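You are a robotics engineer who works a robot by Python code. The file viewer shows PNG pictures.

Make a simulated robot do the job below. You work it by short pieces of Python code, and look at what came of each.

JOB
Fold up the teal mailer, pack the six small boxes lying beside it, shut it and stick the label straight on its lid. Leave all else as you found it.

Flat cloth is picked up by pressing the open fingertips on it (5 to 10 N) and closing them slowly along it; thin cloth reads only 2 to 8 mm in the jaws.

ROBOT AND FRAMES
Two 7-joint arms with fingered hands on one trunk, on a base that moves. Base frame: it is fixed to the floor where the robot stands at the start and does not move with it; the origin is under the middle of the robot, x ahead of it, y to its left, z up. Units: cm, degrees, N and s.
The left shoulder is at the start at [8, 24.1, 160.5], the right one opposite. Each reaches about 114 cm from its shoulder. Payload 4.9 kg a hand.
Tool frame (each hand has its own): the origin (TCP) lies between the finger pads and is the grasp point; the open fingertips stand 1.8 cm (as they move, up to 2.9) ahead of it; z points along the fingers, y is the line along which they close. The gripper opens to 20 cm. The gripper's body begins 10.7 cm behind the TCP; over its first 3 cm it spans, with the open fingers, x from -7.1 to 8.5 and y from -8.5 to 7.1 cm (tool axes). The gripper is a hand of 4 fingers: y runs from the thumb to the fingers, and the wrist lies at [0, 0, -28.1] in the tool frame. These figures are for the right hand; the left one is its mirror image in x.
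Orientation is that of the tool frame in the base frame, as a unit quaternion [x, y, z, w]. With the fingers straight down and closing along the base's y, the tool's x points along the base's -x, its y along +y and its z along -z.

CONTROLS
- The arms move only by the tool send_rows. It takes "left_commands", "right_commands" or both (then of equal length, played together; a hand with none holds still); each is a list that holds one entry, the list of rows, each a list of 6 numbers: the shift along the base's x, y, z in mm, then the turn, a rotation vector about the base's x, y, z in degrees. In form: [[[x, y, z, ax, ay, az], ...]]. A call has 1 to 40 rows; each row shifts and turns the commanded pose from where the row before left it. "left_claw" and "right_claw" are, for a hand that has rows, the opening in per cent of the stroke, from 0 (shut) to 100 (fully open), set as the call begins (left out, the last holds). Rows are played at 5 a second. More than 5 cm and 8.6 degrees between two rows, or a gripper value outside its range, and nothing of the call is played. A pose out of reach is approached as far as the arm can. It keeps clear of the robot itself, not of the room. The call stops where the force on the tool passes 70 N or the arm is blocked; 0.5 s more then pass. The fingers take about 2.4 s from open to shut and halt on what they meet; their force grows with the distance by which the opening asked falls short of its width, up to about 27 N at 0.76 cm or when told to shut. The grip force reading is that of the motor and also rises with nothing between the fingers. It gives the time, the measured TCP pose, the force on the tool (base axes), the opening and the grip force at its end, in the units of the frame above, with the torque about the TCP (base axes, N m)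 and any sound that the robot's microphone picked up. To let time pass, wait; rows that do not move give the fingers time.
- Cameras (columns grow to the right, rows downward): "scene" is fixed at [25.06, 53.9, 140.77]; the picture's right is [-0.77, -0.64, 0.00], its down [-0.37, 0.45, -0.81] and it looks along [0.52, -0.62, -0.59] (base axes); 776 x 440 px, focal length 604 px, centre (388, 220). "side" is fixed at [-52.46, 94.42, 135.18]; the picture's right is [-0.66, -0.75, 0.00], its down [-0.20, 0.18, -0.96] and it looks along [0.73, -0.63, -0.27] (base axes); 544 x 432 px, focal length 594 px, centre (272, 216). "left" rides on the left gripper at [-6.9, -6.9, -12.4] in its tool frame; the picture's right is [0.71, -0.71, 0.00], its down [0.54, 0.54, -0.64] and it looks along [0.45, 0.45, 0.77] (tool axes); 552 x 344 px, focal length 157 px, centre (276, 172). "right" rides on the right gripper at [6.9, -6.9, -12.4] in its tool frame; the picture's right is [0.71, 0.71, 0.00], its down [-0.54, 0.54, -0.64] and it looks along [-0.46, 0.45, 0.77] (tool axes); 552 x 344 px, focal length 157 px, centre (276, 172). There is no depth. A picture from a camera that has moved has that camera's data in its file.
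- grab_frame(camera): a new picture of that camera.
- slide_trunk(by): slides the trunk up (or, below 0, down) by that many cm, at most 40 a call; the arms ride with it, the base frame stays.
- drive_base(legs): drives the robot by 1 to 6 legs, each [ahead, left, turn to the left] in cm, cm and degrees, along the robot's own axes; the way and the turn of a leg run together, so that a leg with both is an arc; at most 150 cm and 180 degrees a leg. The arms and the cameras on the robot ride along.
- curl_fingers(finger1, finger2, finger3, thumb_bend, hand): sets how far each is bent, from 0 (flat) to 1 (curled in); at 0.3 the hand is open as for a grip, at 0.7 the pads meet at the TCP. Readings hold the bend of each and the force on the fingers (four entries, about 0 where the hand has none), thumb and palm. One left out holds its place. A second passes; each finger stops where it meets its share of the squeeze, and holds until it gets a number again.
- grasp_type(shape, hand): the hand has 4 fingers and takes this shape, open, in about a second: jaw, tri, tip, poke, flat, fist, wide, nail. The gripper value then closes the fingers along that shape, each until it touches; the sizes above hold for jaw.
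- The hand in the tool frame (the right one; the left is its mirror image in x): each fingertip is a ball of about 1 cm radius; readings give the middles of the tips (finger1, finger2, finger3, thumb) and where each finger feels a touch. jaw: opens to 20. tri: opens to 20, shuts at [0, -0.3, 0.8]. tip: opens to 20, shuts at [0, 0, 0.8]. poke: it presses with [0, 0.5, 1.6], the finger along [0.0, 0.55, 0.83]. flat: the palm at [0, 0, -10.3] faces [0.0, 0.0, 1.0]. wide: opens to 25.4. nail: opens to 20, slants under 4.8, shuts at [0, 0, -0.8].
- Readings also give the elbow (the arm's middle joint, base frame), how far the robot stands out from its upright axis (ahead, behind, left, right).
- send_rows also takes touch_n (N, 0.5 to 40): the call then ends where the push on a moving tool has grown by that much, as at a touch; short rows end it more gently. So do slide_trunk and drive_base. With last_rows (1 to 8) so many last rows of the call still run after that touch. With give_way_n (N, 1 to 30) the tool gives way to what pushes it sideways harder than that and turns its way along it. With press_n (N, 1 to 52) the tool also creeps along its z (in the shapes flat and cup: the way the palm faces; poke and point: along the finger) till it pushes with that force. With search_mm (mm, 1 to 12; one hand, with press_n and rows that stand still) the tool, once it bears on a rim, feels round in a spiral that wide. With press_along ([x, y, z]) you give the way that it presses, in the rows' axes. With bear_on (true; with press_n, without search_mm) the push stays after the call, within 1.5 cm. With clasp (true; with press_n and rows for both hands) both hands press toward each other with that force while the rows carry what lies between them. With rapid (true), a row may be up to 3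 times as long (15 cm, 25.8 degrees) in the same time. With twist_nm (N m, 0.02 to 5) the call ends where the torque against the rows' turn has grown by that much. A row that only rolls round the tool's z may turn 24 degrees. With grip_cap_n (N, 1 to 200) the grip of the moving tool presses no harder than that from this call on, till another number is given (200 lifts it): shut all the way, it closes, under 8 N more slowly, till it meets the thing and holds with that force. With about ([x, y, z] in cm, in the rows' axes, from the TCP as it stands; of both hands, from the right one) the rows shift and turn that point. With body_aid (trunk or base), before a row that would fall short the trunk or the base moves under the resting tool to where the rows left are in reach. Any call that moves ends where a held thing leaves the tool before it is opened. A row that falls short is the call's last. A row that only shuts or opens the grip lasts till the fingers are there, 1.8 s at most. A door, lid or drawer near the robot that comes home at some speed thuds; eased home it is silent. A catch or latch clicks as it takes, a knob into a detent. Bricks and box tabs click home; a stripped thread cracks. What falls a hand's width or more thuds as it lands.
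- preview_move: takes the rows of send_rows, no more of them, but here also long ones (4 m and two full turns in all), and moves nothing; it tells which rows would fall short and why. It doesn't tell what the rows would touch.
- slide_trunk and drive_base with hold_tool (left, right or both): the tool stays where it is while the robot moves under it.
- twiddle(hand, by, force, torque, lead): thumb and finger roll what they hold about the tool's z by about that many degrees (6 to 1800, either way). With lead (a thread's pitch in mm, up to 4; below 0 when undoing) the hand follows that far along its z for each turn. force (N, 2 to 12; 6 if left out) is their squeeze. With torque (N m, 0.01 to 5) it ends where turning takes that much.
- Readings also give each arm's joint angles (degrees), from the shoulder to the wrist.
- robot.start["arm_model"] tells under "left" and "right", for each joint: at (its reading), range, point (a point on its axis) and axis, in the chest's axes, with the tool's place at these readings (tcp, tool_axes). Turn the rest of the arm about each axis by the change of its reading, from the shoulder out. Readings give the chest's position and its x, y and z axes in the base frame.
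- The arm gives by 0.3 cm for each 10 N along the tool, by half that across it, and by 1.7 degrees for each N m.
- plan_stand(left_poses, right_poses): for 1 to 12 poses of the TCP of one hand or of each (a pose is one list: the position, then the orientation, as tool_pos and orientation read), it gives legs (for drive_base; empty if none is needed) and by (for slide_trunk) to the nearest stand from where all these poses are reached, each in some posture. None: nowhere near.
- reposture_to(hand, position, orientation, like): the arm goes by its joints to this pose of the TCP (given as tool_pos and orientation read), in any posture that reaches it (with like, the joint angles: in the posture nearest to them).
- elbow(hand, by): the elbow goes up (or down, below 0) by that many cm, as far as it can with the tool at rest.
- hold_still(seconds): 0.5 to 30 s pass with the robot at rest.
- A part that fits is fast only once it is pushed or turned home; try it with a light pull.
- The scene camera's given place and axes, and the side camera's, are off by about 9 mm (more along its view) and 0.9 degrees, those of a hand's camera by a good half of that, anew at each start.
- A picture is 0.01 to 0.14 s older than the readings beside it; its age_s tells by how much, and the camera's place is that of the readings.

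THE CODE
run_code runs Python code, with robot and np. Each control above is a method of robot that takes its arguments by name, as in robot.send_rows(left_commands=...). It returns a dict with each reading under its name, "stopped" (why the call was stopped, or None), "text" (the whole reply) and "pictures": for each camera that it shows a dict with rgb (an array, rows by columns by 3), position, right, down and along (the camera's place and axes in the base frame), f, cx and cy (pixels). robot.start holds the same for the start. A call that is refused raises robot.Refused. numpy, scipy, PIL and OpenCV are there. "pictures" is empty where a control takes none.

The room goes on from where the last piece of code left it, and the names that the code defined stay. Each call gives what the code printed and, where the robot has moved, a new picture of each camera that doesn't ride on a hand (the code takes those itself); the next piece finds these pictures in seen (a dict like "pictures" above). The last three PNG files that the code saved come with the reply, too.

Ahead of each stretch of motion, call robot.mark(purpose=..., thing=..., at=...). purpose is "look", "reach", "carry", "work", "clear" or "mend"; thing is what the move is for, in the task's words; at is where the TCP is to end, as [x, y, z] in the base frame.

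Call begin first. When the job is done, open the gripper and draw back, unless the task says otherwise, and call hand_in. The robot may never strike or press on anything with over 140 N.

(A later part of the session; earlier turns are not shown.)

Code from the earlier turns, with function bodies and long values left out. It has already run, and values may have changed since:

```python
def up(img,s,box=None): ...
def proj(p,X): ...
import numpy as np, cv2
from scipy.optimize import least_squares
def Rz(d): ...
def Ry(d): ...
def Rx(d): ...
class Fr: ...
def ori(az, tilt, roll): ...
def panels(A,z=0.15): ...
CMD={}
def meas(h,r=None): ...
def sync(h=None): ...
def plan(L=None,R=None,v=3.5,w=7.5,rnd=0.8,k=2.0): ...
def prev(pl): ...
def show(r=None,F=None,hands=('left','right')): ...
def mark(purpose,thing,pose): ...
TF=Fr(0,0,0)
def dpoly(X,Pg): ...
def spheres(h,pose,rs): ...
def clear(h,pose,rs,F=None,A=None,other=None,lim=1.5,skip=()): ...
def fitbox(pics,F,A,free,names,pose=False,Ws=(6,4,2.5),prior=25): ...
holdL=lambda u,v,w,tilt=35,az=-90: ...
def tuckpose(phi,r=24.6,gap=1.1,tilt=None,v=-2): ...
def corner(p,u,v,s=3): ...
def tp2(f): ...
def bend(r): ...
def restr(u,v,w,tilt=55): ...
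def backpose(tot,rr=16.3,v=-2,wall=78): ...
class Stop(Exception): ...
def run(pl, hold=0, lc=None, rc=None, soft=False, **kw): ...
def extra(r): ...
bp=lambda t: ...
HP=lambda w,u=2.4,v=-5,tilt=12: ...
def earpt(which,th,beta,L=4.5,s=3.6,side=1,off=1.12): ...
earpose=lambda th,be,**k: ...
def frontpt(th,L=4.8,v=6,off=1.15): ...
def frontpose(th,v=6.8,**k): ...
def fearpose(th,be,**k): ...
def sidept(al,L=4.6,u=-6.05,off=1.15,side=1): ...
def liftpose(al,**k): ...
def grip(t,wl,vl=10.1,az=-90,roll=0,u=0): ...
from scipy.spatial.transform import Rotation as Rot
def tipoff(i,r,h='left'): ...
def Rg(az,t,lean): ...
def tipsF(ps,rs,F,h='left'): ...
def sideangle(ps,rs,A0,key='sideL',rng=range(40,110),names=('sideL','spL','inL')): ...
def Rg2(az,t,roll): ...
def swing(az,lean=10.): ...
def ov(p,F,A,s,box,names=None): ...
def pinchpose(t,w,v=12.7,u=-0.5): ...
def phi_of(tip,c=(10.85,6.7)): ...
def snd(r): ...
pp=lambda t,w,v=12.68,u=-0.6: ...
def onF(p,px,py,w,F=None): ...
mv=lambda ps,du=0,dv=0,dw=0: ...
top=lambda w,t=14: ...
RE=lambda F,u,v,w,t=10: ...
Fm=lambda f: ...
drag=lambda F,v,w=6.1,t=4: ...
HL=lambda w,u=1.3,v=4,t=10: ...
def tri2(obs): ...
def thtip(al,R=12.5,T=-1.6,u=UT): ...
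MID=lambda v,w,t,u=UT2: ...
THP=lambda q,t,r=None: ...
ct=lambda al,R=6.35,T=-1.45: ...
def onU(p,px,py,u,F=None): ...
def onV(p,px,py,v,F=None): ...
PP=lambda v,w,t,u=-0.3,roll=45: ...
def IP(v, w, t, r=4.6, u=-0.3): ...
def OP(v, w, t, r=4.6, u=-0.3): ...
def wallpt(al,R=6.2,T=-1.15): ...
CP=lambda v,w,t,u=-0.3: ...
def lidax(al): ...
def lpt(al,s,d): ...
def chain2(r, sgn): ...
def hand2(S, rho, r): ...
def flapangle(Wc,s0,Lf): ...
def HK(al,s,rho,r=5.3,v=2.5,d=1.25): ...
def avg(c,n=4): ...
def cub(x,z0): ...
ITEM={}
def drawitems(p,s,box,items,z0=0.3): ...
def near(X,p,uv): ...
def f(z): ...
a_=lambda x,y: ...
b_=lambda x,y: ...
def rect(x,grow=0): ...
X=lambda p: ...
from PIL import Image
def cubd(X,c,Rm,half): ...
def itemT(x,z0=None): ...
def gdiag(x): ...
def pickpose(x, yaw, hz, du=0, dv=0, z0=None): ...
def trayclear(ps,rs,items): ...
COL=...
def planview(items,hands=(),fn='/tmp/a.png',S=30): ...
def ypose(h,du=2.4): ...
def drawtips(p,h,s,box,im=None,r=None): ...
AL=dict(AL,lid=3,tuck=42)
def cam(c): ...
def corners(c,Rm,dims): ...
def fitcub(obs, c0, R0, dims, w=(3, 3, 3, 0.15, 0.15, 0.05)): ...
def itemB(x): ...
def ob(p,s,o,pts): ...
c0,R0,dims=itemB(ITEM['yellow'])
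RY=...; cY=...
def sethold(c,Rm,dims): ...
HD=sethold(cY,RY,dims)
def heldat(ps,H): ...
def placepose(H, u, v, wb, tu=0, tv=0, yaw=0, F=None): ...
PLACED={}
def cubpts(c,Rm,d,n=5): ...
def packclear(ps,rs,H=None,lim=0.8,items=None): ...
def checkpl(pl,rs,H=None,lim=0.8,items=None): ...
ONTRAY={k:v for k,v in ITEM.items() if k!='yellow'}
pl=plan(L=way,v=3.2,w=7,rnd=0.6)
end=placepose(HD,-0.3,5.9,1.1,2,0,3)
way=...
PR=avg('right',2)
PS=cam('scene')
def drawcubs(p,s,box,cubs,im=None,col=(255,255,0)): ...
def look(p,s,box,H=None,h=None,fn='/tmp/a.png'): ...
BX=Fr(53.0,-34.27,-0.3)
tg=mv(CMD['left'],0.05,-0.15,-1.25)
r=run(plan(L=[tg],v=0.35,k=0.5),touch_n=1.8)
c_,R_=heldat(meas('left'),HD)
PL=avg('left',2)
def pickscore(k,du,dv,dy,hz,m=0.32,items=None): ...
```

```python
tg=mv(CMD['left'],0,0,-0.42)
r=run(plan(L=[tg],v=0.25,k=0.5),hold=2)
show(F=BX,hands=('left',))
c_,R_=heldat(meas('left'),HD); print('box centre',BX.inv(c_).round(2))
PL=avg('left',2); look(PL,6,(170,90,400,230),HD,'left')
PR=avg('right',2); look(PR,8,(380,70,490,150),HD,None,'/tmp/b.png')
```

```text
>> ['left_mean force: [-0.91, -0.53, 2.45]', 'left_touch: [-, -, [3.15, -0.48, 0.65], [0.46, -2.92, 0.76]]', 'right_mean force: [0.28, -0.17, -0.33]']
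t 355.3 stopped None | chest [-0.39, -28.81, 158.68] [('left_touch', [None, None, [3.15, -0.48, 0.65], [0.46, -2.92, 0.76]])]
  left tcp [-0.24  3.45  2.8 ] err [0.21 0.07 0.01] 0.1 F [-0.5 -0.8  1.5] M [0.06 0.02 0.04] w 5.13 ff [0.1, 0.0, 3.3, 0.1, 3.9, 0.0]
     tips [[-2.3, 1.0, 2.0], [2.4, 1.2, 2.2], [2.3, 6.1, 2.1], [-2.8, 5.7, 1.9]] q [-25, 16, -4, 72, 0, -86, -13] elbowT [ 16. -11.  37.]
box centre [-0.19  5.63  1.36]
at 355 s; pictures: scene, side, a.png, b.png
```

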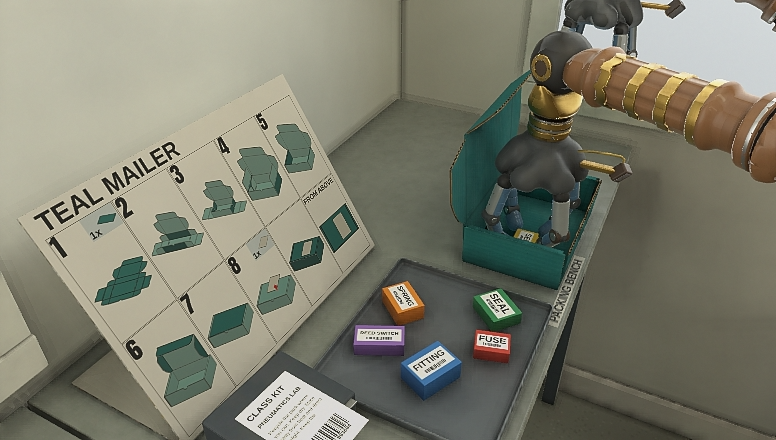

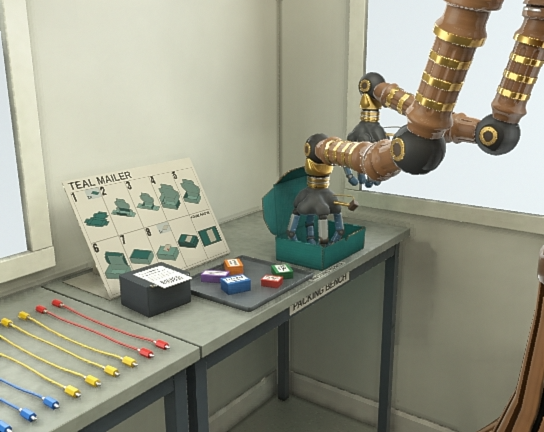

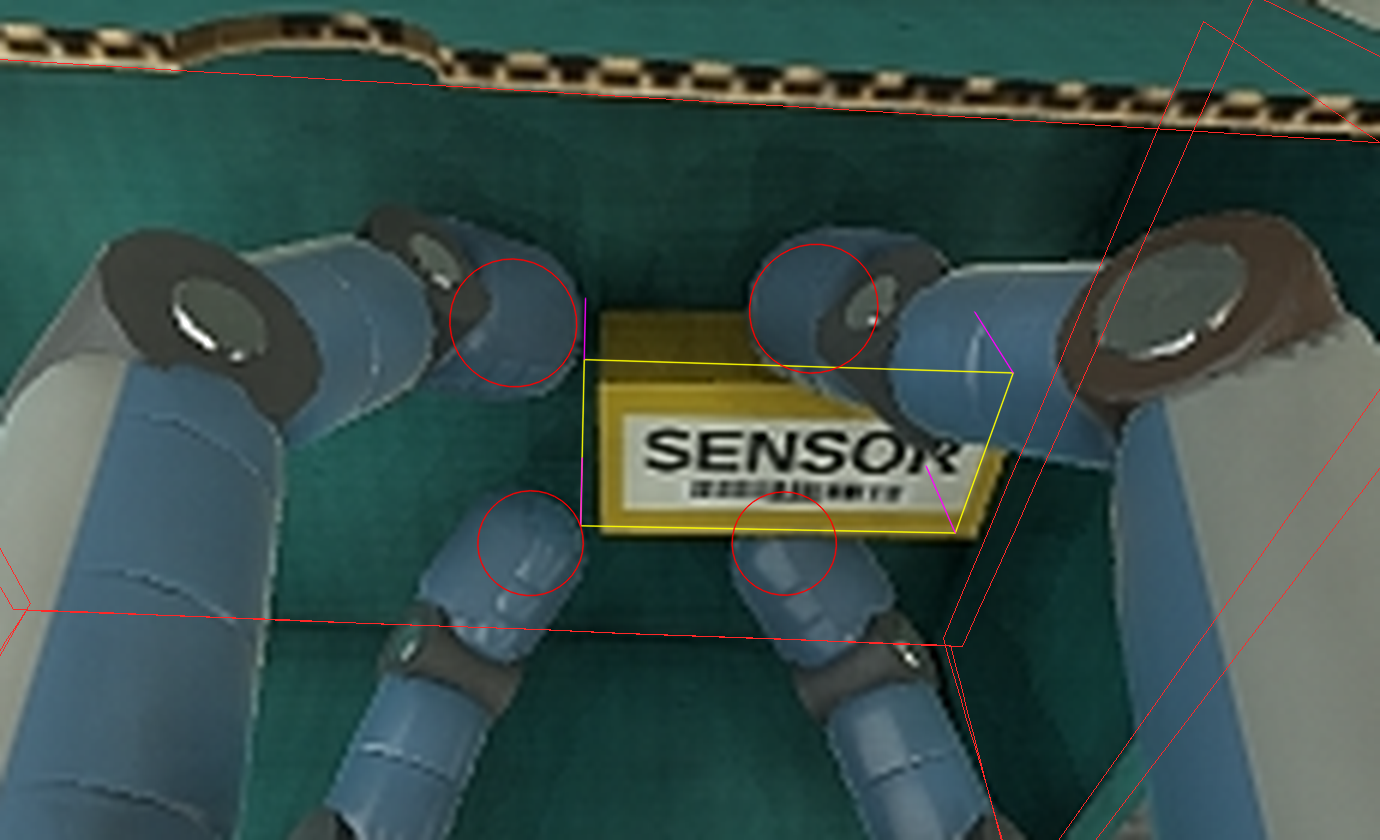

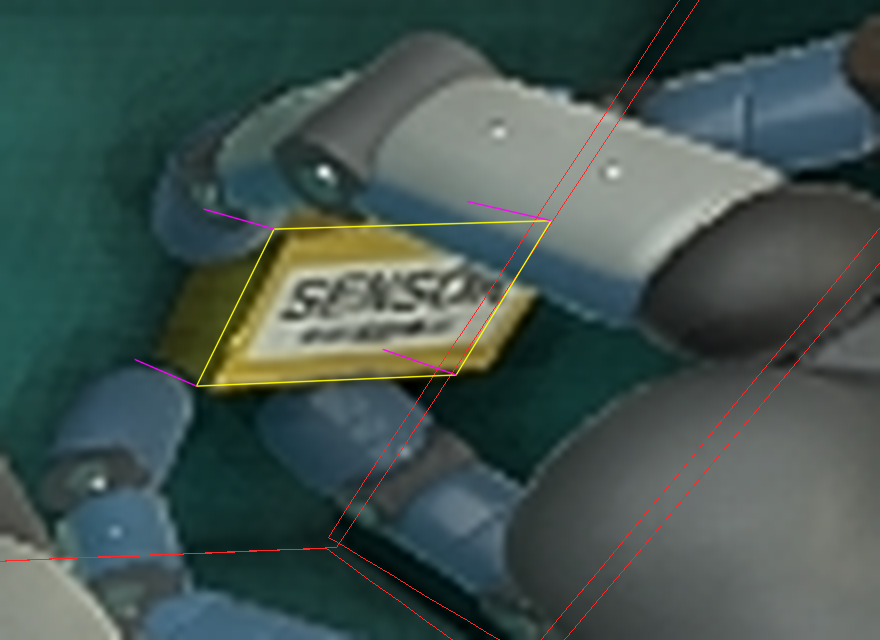

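```python
WF=0.5
PLACED['yellow']=(BX.p([-0.1,5.95,WF+1.025]),BX.R@Rz(-91.5),np.array(ITEM['yellow'][3:6]))
for du in np.arange(-1.6,2.5,0.4):
    print('red',round(du,1),pickscore('red',du,0,0,1.3))
planview(ONTRAY,[(pickpose(ITEM['red'],ITEM['red'][2],1.3,1.6),3.07*2**.5,COL['red']),(pickpose(ITEM['orange'],ITEM['orange'][2],1.75,1.6),3.28*2**.5,COL['orange'])])
```

```text
red -1.6 {'green': (0.26, 'f2tip'), 'red': (0.32, 'f2tip'), 'blue': (0.45, 'f3dist'), 'rim': (-0.35, 'thtip')}
red -1.2 {'green': (0.59, 'f2tip'), 'red': (0.32, 'f2tip'), 'blue': (0.23, 'f3dist'), 'rim': (-0.36, 'thtip')}
red -0.8 {'green': (0.92, 'f2tip'), 'red': (0.32, 'f2tip'), 'blue': (0.03, 'f3dist'), 'rim': (-0.35, 'thtip')}
red -0.4 {'red': (0.38, 'f2tip'), 'blue': (-0.15, 'f3dist'), 'rim': (-0.19, 'thtip')}
red -0.0 {'green': (0.81, 'f1dist'), 'red': (0.55, 'f2tip'), 'blue': (-0.4, 'f3dist'), 'rim': (0.09, 'thtip')}
red 0.4 {'green': (0.59, 'f1dist'), 'red': (0.38, 'f1tip'), 'blue': (-0.63, 'f3dist'), 'rim': (0.42, 'thtip')}
red 0.8 {'green': (0.37, 'f1dist'), 'red': (0.32, 'f1tip'), 'blue': (-0.79, 'f3dist'), 'rim': (0.71, 'thdist')}
red 1.2 {'green': (0.15, 'f1dist'), 'red': (0.32, 'f1tip'), 'blue': (-0.87, 'f3dist')}
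red 1.6 {'green': (-0.08, 'f1dist'), 'red': (0.32, 'f1tip'), 'blue': (-1.13, 'f3dist')}
red 2.0 {'green': (-0.3, 'f1dist'), 'red': (0.32, 'f1tip'), 'blue': (-1.32, 'f3dist')}
red 2.4 {'green': (-0.52, 'f1dist'), 'red': (0.32, 'f1tip'), 'blue': (-1.32, 'f3dist')}
at 355 s; pictures: a.png
```

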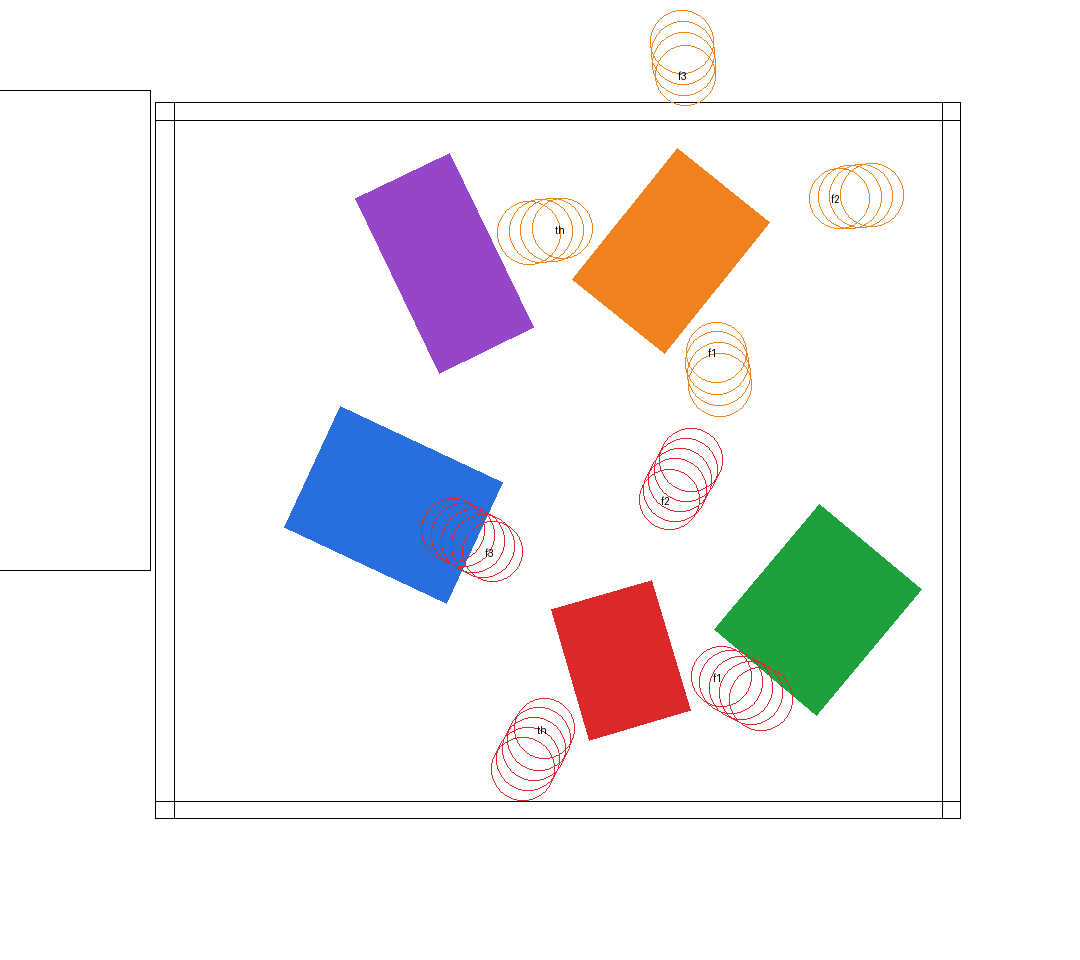

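```python
def handpose(u,v,w,tu=0,tv=0,yaw=0):
    return BX.p([u,v,w]),BX.R@Rx(-tv)@Ry(-tu)@Rz(yaw)@ori(0,0,135)
def blend(h='left',k=0.5):
    p,R=meas(h); p0,R0=CMD[h]
    CMD[h]=(p0+k*(p-p0),Rot.from_rotvec(k*Rot.from_matrix(R@R0.T).as_rotvec()).as_matrix()@R0)
x=ITEM['red']
rh=pickpose(x,x[2]-90,3.9,-0.1,-0.1)
cur=BX.inv(CMD['left'][0])
way=[handpose(-0.5,cur[1],4.8,3,0,3),handpose(-1.5,cur[1],7.5,6,0,2),handpose(-3.3,cur[1]+1,10.4,7,0,-3),handpose(-3.8,15,10.8,4,0,-40),mv(rh,0,-1.0,3.5),rh]
pl=plan(L=way,v=3.2,w=7.8,rnd=0.6)
checkpl(pl,4.3,None,0.8,ONTRAY); prev(pl)
mark('clear','yellow small box (SENSOR)',way[2])
r=run({'left':[CMD['left']]},lc=33)
print(r['left_finger forces'],r['left_grip_width'])
mark('reach','red small box (FUSE)',rh)
r=run(pl)
show(F=TF,hands=('left',))
PL=avg('left',3); PR=avg('right',2)
def lookT(p,s,box,items,fn='/tmp/a.png',h='left'):
    drawtips(p,h,s,box,drawcubs(p,s,box,[itemB(x) for x in items.values()])).save(fn)
lookT(PL,6,(150,70,400,240),ONTRAY); look(PR,5,(310,45,552,250),None,None,'/tmp/b.png')
```

```text
0 [-0.5  3.4  4. ] {'front': (0.7, 'thmid'), 'yellow': (0.07, 'f3tip')}
preview 15 rows: every row is in reach
left fingertips at the last pose, as now bent (base frame): [[47.3, 4.8, 84.7], [49.4, 0.7, 84.7], [53.8, 2.8, 84.6], [51.3, 7.2, 84.5]]
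  >> ['left_mean force: [-0.16, -0.25, 0.96]', 'right_mean force: [-0.18, 0.14, 0.03]']
[0.0, 0.1, 0.0, 0.1, 0.1, 0.0] 6.63
t 359.9 stopped None | chest [-0.47, -28.63, 158.82] []
  left tcp [50.21 -6.62  5.38] err [ 0.29  0.18 -0.01] 0.4 F [1.8 0.3 0.8] M [ 0.02 -0.    0.01] w 6.56 ff [0.0, 0.0, 0.0, 0.1, 0.0, 0.0]
     tips [[46.6, -4.5, 4.6], [48.2, -10.3, 4.6], [54.0, -8.7, 4.6], [52.3, -2.9, 4.6]] q [-5, 4, 2, 90, 0, -94, -116] elbowT [ 8. -4. 34.]
at 360 s; pictures: scene, side, a.png, b.png
```

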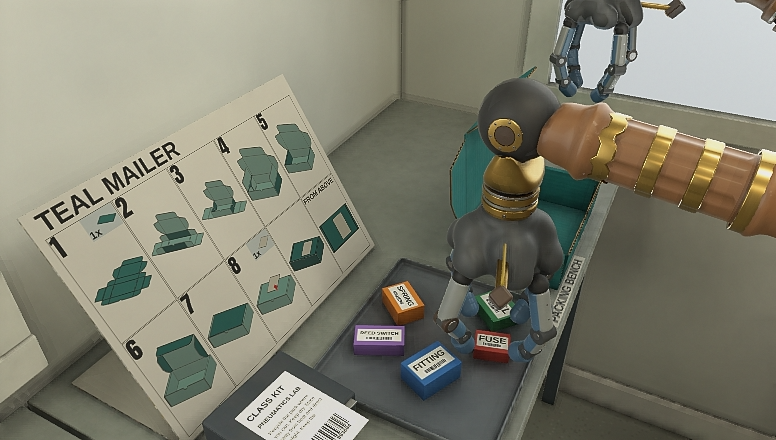

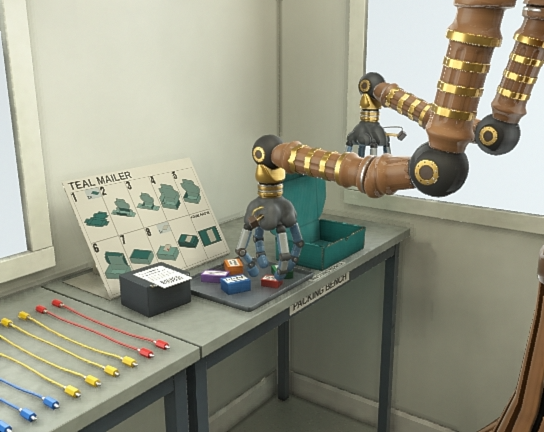

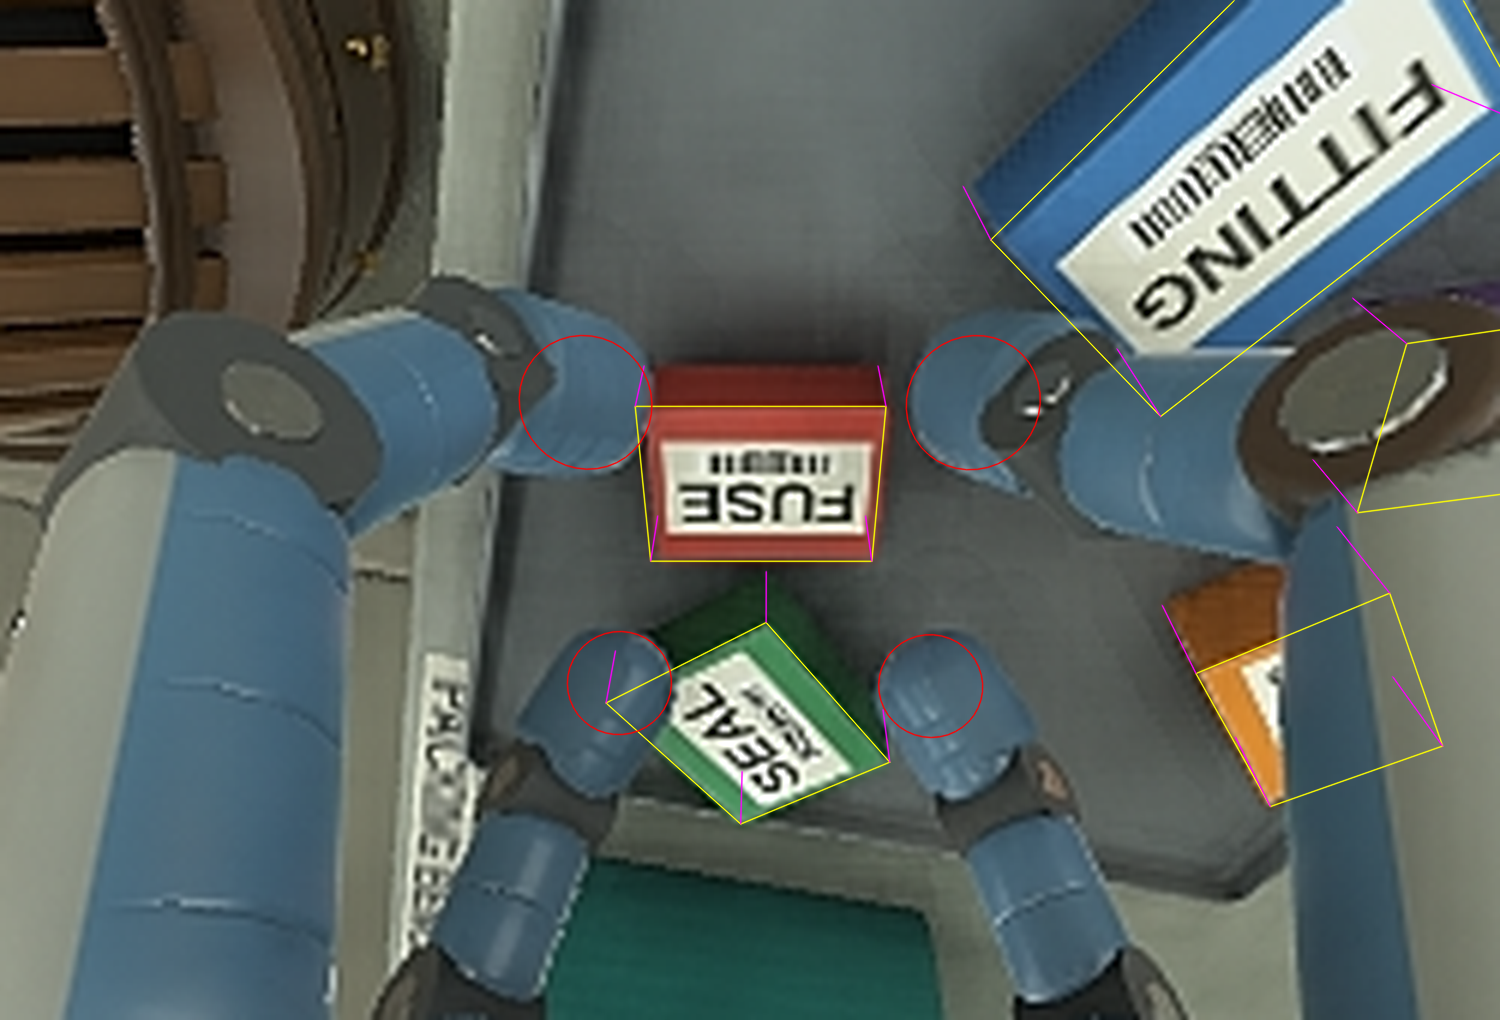

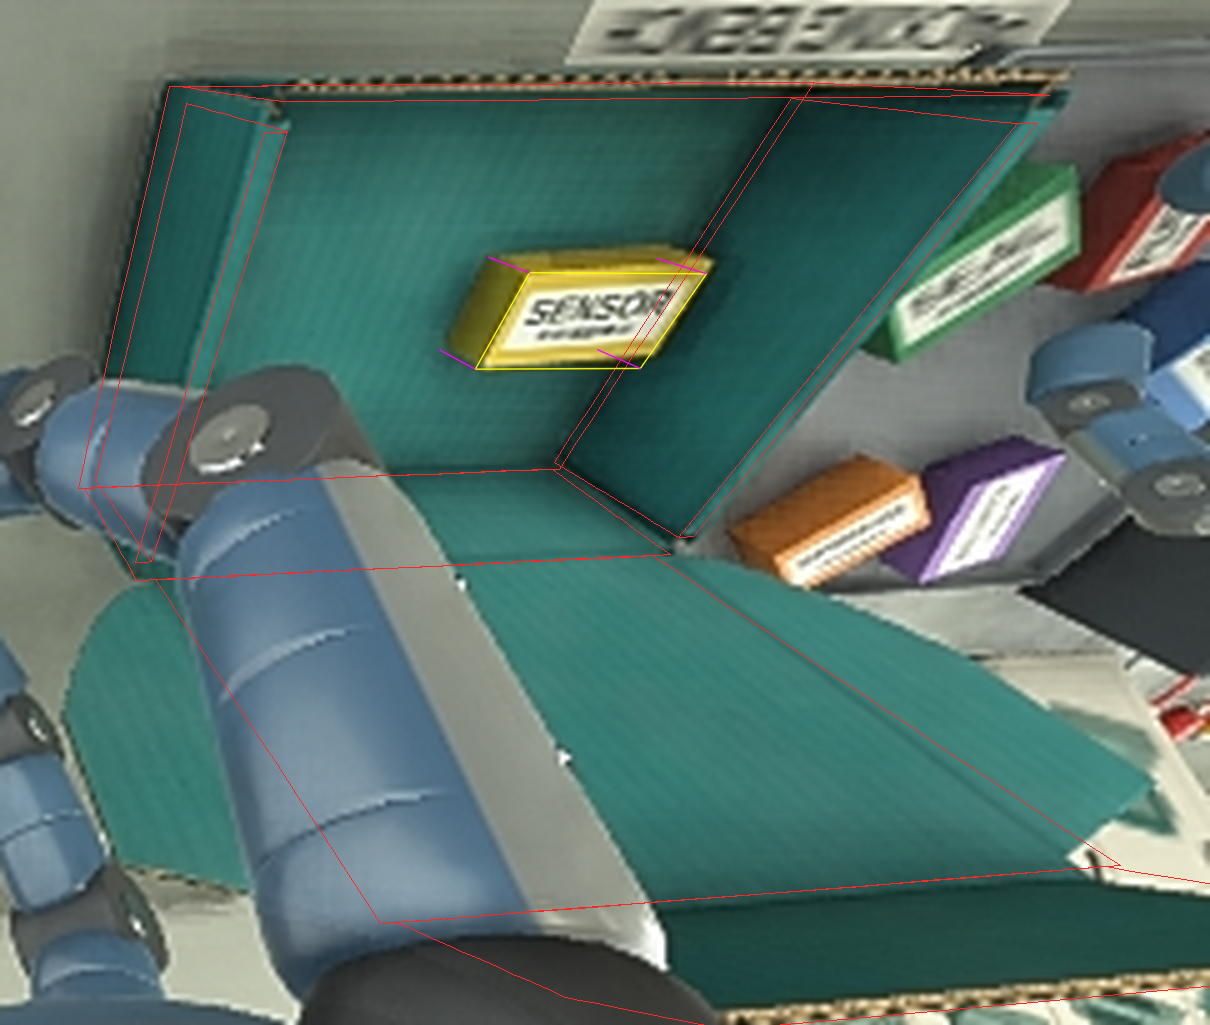

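```python
blend('left',0.9)
x=ITEM['red']
rg=pickpose(x,x[2]-90,1.3,-0.02,-0.1)
print(trayclear(rg,4.2,ONTRAY))
mark('reach','red small box (FUSE)',rg)
r=run(plan(L=[mv(rg,0,0,1.5),rg],v=0.7,w=3,k=1),lc=32,touch_n=3.5)
show(F=TF,hands=('left',))
if abs(TF.inv(meas('left')[0])[2]-TF.inv(rg[0])[2])<0.25:
    r=run({'left':[CMD['left']]},hold=1,lc=25)
    show(F=TF,hands=('left',))
PL=avg('left',2); PS=avg('scene',2)
lookT(PL,7,(180,90,380,230),ONTRAY); lookT(PS,9,(430,290,560,400),ONTRAY,'/tmp/b.png')
```

```text
{'green': (0.77, 'f2dist'), 'red': (0.31, 'thtip'), 'blue': (-0.2, 'thdist'), 'rim': (0.2, 'f1tip')}
t 361.3 stopped None | chest [-0.46, -28.62, 158.82] []
  left tcp [49.83 -6.78  2.77] err [-0.17  0.01 -0.02] 0.3 F [-0.8 -0.2  1.4] M [-0.02  0.02 -0.01] w 6.41 ff [0.0, 0.0, 0.0, 0.0, 0.0, 0.0]
     tips [[46.2, -4.7, 2.0], [47.9, -10.4, 2.0], [53.6, -8.8, 2.0], [51.8, -3.2, 1.9]] q [-6, 4, 2, 87, 0, -91, -115] elbowT [ 8. -4. 35.]
  >> ['left_mean force: [0.05, 0.02, 0.12]', 'left_touch: [-, -, [2.43, -0.27, 0.52], [0.22, -3.0, 0.69]]', 'right_mean force: [0.14, 0.08, 0.01]']
t 362.6 stopped None | chest [-0.46, -28.63, 158.82] [('left_touch', [None, None, [2.43, -0.27, 0.52], [0.22, -3.0, 0.69]])]
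  left tcp [49.83 -6.79  2.8 ] err [-0.17 -0.    0.01] 0.3 F [0.3 0.5 0.2] M [ 0.01 -0.02  0.02] w 5.09 ff [0.0, 0.1, 8.4, 0.1, 8.5, 0.1]
     tips [[47.7, -5.7, 2.5], [48.7, -8.9, 2.5], [52.1, -8.4, 2.3], [51.4, -3.8, 2.1]] q [-6, 4, 2, 87, 0, -91, -115] elbowT [ 8. -4. 35.]
at 363 s; pictures: scene, side, a.png, b.png
```

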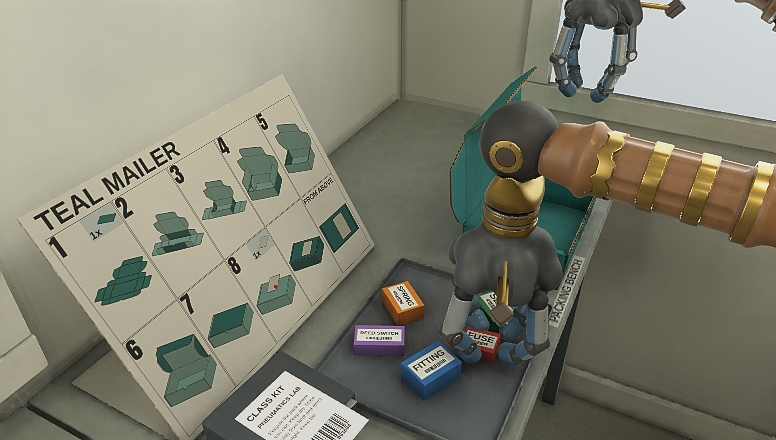

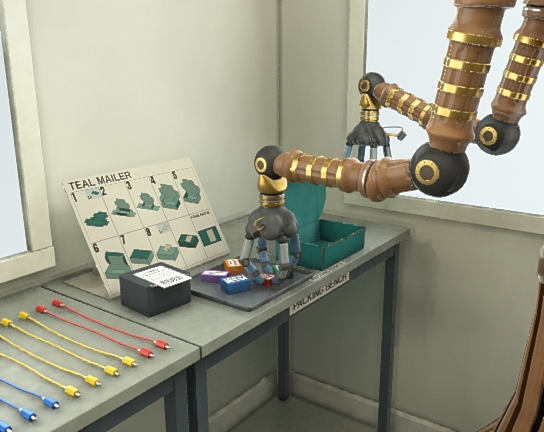

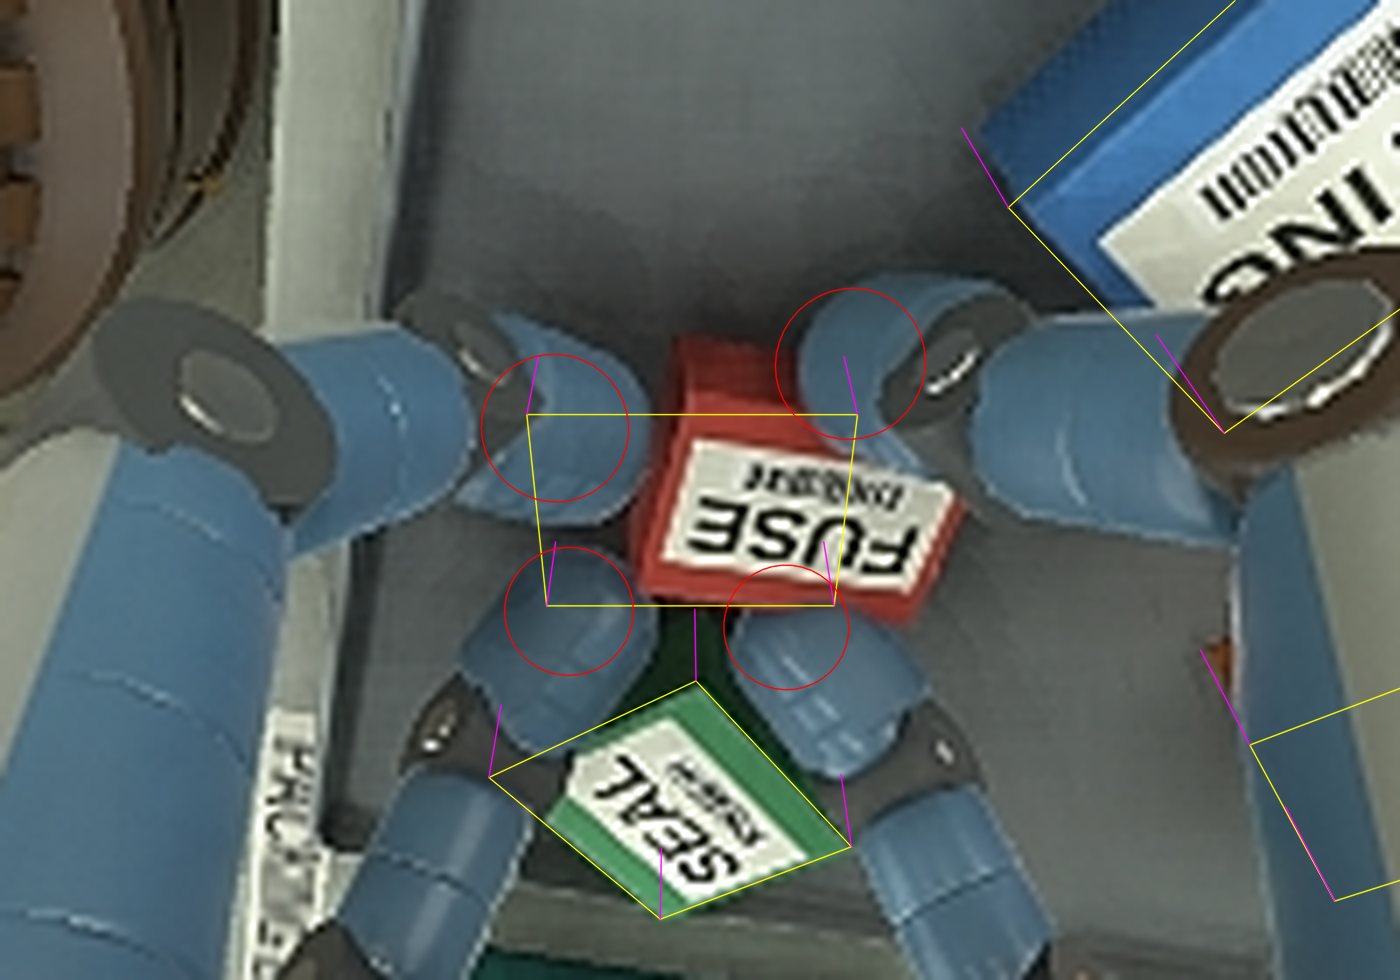

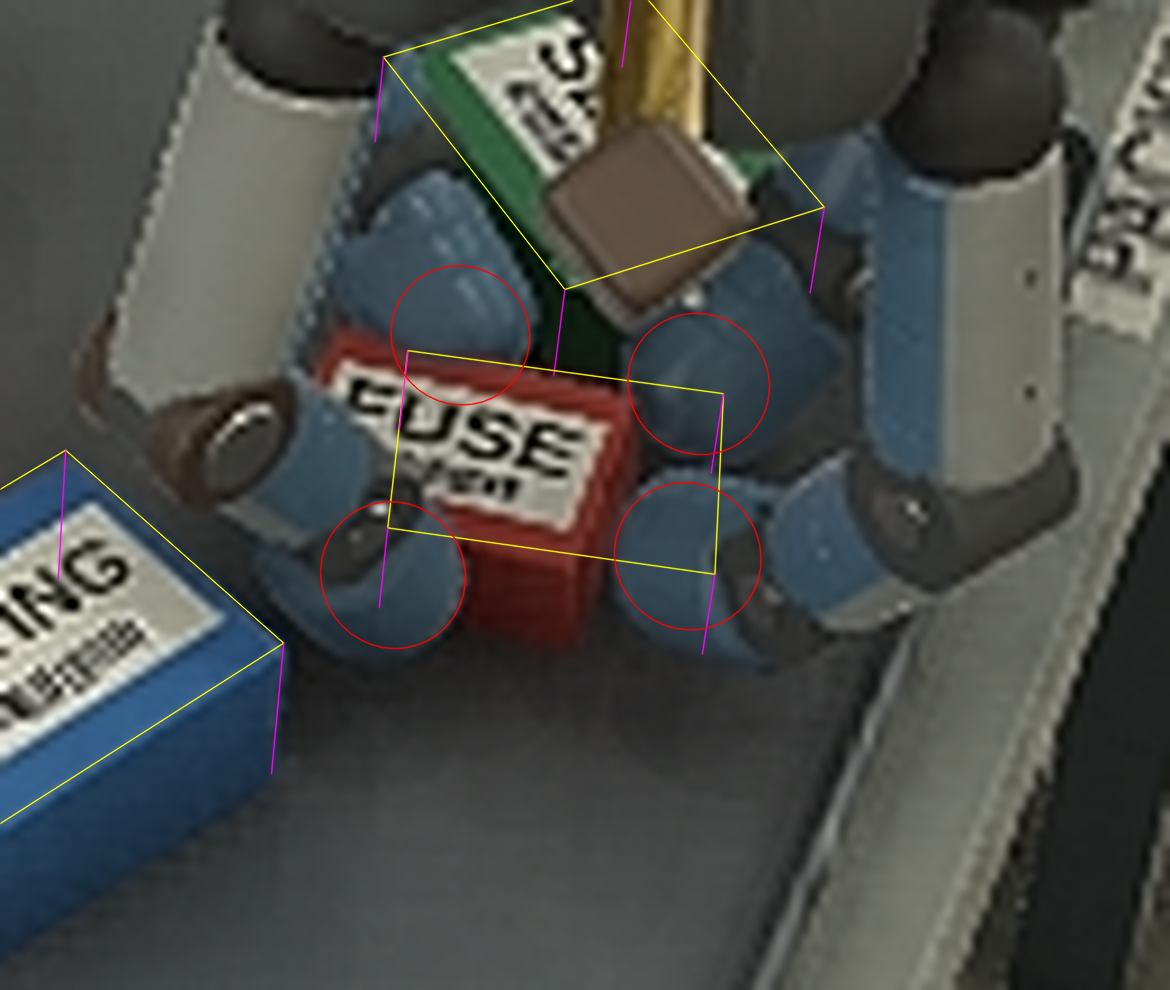

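```python
c0,R0,dims=itemB(ITEM['red'])
cR,RR_=fitcub(ob(PS,9,(430,290),[(339,329),(640,397),(586,552),(577,654)])+ob(PL,7,(180,90),[(682,391),(636,593),(912,624),(680,336)]),c0+TF.R@[1.5,0.4,0.2],TF.R@Rz(16.4-7),dims)
print(TF.inv(cR).round(2),Rot.from_matrix(TF.R.T@RR_).as_euler('ZYX',degrees=True).round(1))
HD=sethold(cR,RR_,dims)
ONTRAY.pop('red',None)
PLACED['yellow']=(BX.p([-0.3,6.1,WF+1.025]),BX.R@Rz(-92.5),np.array(ITEM['yellow'][3:6]))
def alignyaw(H,target):
    e=Rot.from_matrix(BX.R.T@heldat(placepose(H,0,0,1),H)[1]).as_euler('ZYX',degrees=True); print('box euler at yaw0',e.round(1))
    return (target-e[0]+90)%180-90
yw=alignyaw(HD,90); print(yw)
topY=WF+2.05
end=placepose(HD,-0.3,5.7,topY+0.8,2,0,yw)
way=[mv(CMD['left'],0,0,2.8),placepose(HD,-3.4,22,8.0,3,0,-48),placepose(HD,-3.5,12,8.5,7,0,-12),placepose(HD,-2.9,6.0,8.2,7,0,yw),placepose(HD,-1.2,5.7,5.4,5,0,yw),end]
pl=plan(L=way,v=3.0,w=7.8,rnd=0.6)
print(BX.inv(end[0]).round(2))
checkpl(pl,3.7,HD,1.0,ONTRAY); prev(pl)
```

```text
fitcub shift [-0.11  0.24  0.13  0.58  4.03 -4.9 ] rms 1.03 [(1, -1, 1), (-1, -1, 1), (-1, 1, 1), (-1, 1, -1), (-1, 1, 1), (-1, -1, 1), (1, -1, 1), (-1, 1, -1)]
[51.43 -6.03  1.84] [4.6 3.6 1.9]
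box euler at yaw0 [78.2  3.5  1.7]
11.777975864667312
[0.29 4.04 5.29]
0 [-3.1 27.5  3.9] {'blue': (0.82, 'thdist')}
13 [-1.2  4.1  8.4] {'tuck': (0.6, 'body')}
14 [-0.2  4.   6.3] {'tuck': (0.8, 'body')}
15 [0.3 4.  5.3] {'lid': (0.6, 'f2mid'), 'tuck': (1.0, 'neck'), 'spL': (0.9, 'f3mid'), 'inL': (0.9, 'f3mid'), 'yellow': (0.96, 'thtip'), 'box-yellow': 0.8}
preview 16 rows: every row is in reach
left fingertips at the last pose, as now bent (base frame): [[57.6, -20.8, 84.9], [60.6, -19.4, 85.0], [59.7, -15.9, 84.9], [55.3, -17.3, 84.5]]
at 363 s; pictures: scene, side
```

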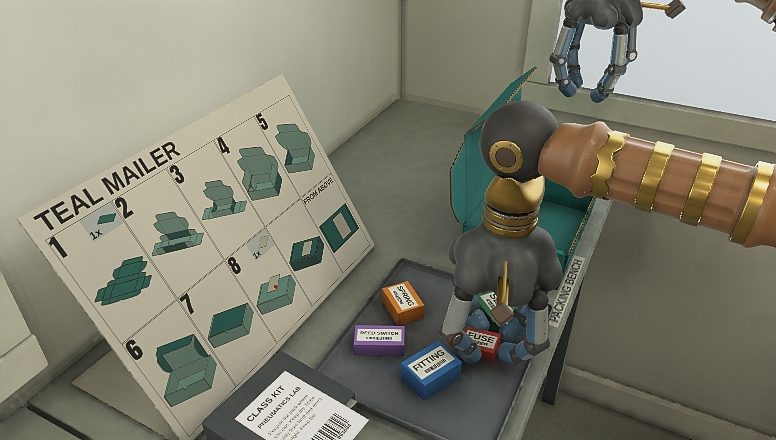

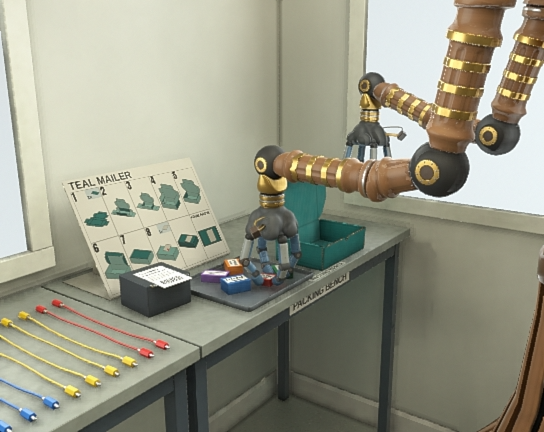

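```python
end=placepose(HD,-0.4,5.6,topY+0.7,3.5,0,yw-1)
way=[mv(CMD['left'],0,0,2.8),placepose(HD,-3.4,22,8.0,3,0,-48),placepose(HD,-3.6,12,8.5,7,0,-12),placepose(HD,-3.1,5.9,8.2,8,0,yw-2),placepose(HD,-1.5,5.6,5.4,7,0,yw-1),end]
pl=plan(L=way,v=3.0,w=7.8,rnd=0.6)
checkpl(pl,3.7,HD,1.0,ONTRAY)
mark('carry','red small box (FUSE)',end)
r=run(pl)
show(F=BX,hands=('left',))
PL=avg('left',2); PR=avg('right',2)
look(PL,5,(140,60,420,260),HD,'left'); look(PR,7,(340,45,520,180),HD,None,'/tmp/b.png')
```

```text
0 [-3.1 27.5  3.9] {'blue': (0.81, 'thdist')}
15 [0.1 3.9 5.2] {'lid': (0.9, 'f2mid'), 'yellow': (0.88, 'thtip'), 'box-yellow': 0.71}
  >> ['left_touch: [-, -, [2.83, -0.46, 0.68], [0.41, -3.04, 0.74]]']
t 366.3 stopped None | chest [-0.23, -28.74, 158.78] [('left_touch', [None, None, [2.83, -0.46, 0.68], [0.41, -3.04, 0.74]])]
  left tcp [0.01 3.88 5.26] err [-0.13 -0.05  0.02] 0.3 F [ 0.8 -0.6 -0.1] M [-0.02 -0.02  0.02] w 5.09 ff [0.0, 0.0, 0.6, 0.1, 0.6, 0.0]
     tips [[-1.7, 1.1, 4.3], [2.7, 2.1, 4.7], [2.0, 6.8, 4.7], [-2.8, 5.7, 4.2]] q [-22, 15, -8, 77, 0, -89, -5] elbowT [ 15. -10.  36.]
at 366 s; pictures: scene, side, a.png, b.png
```

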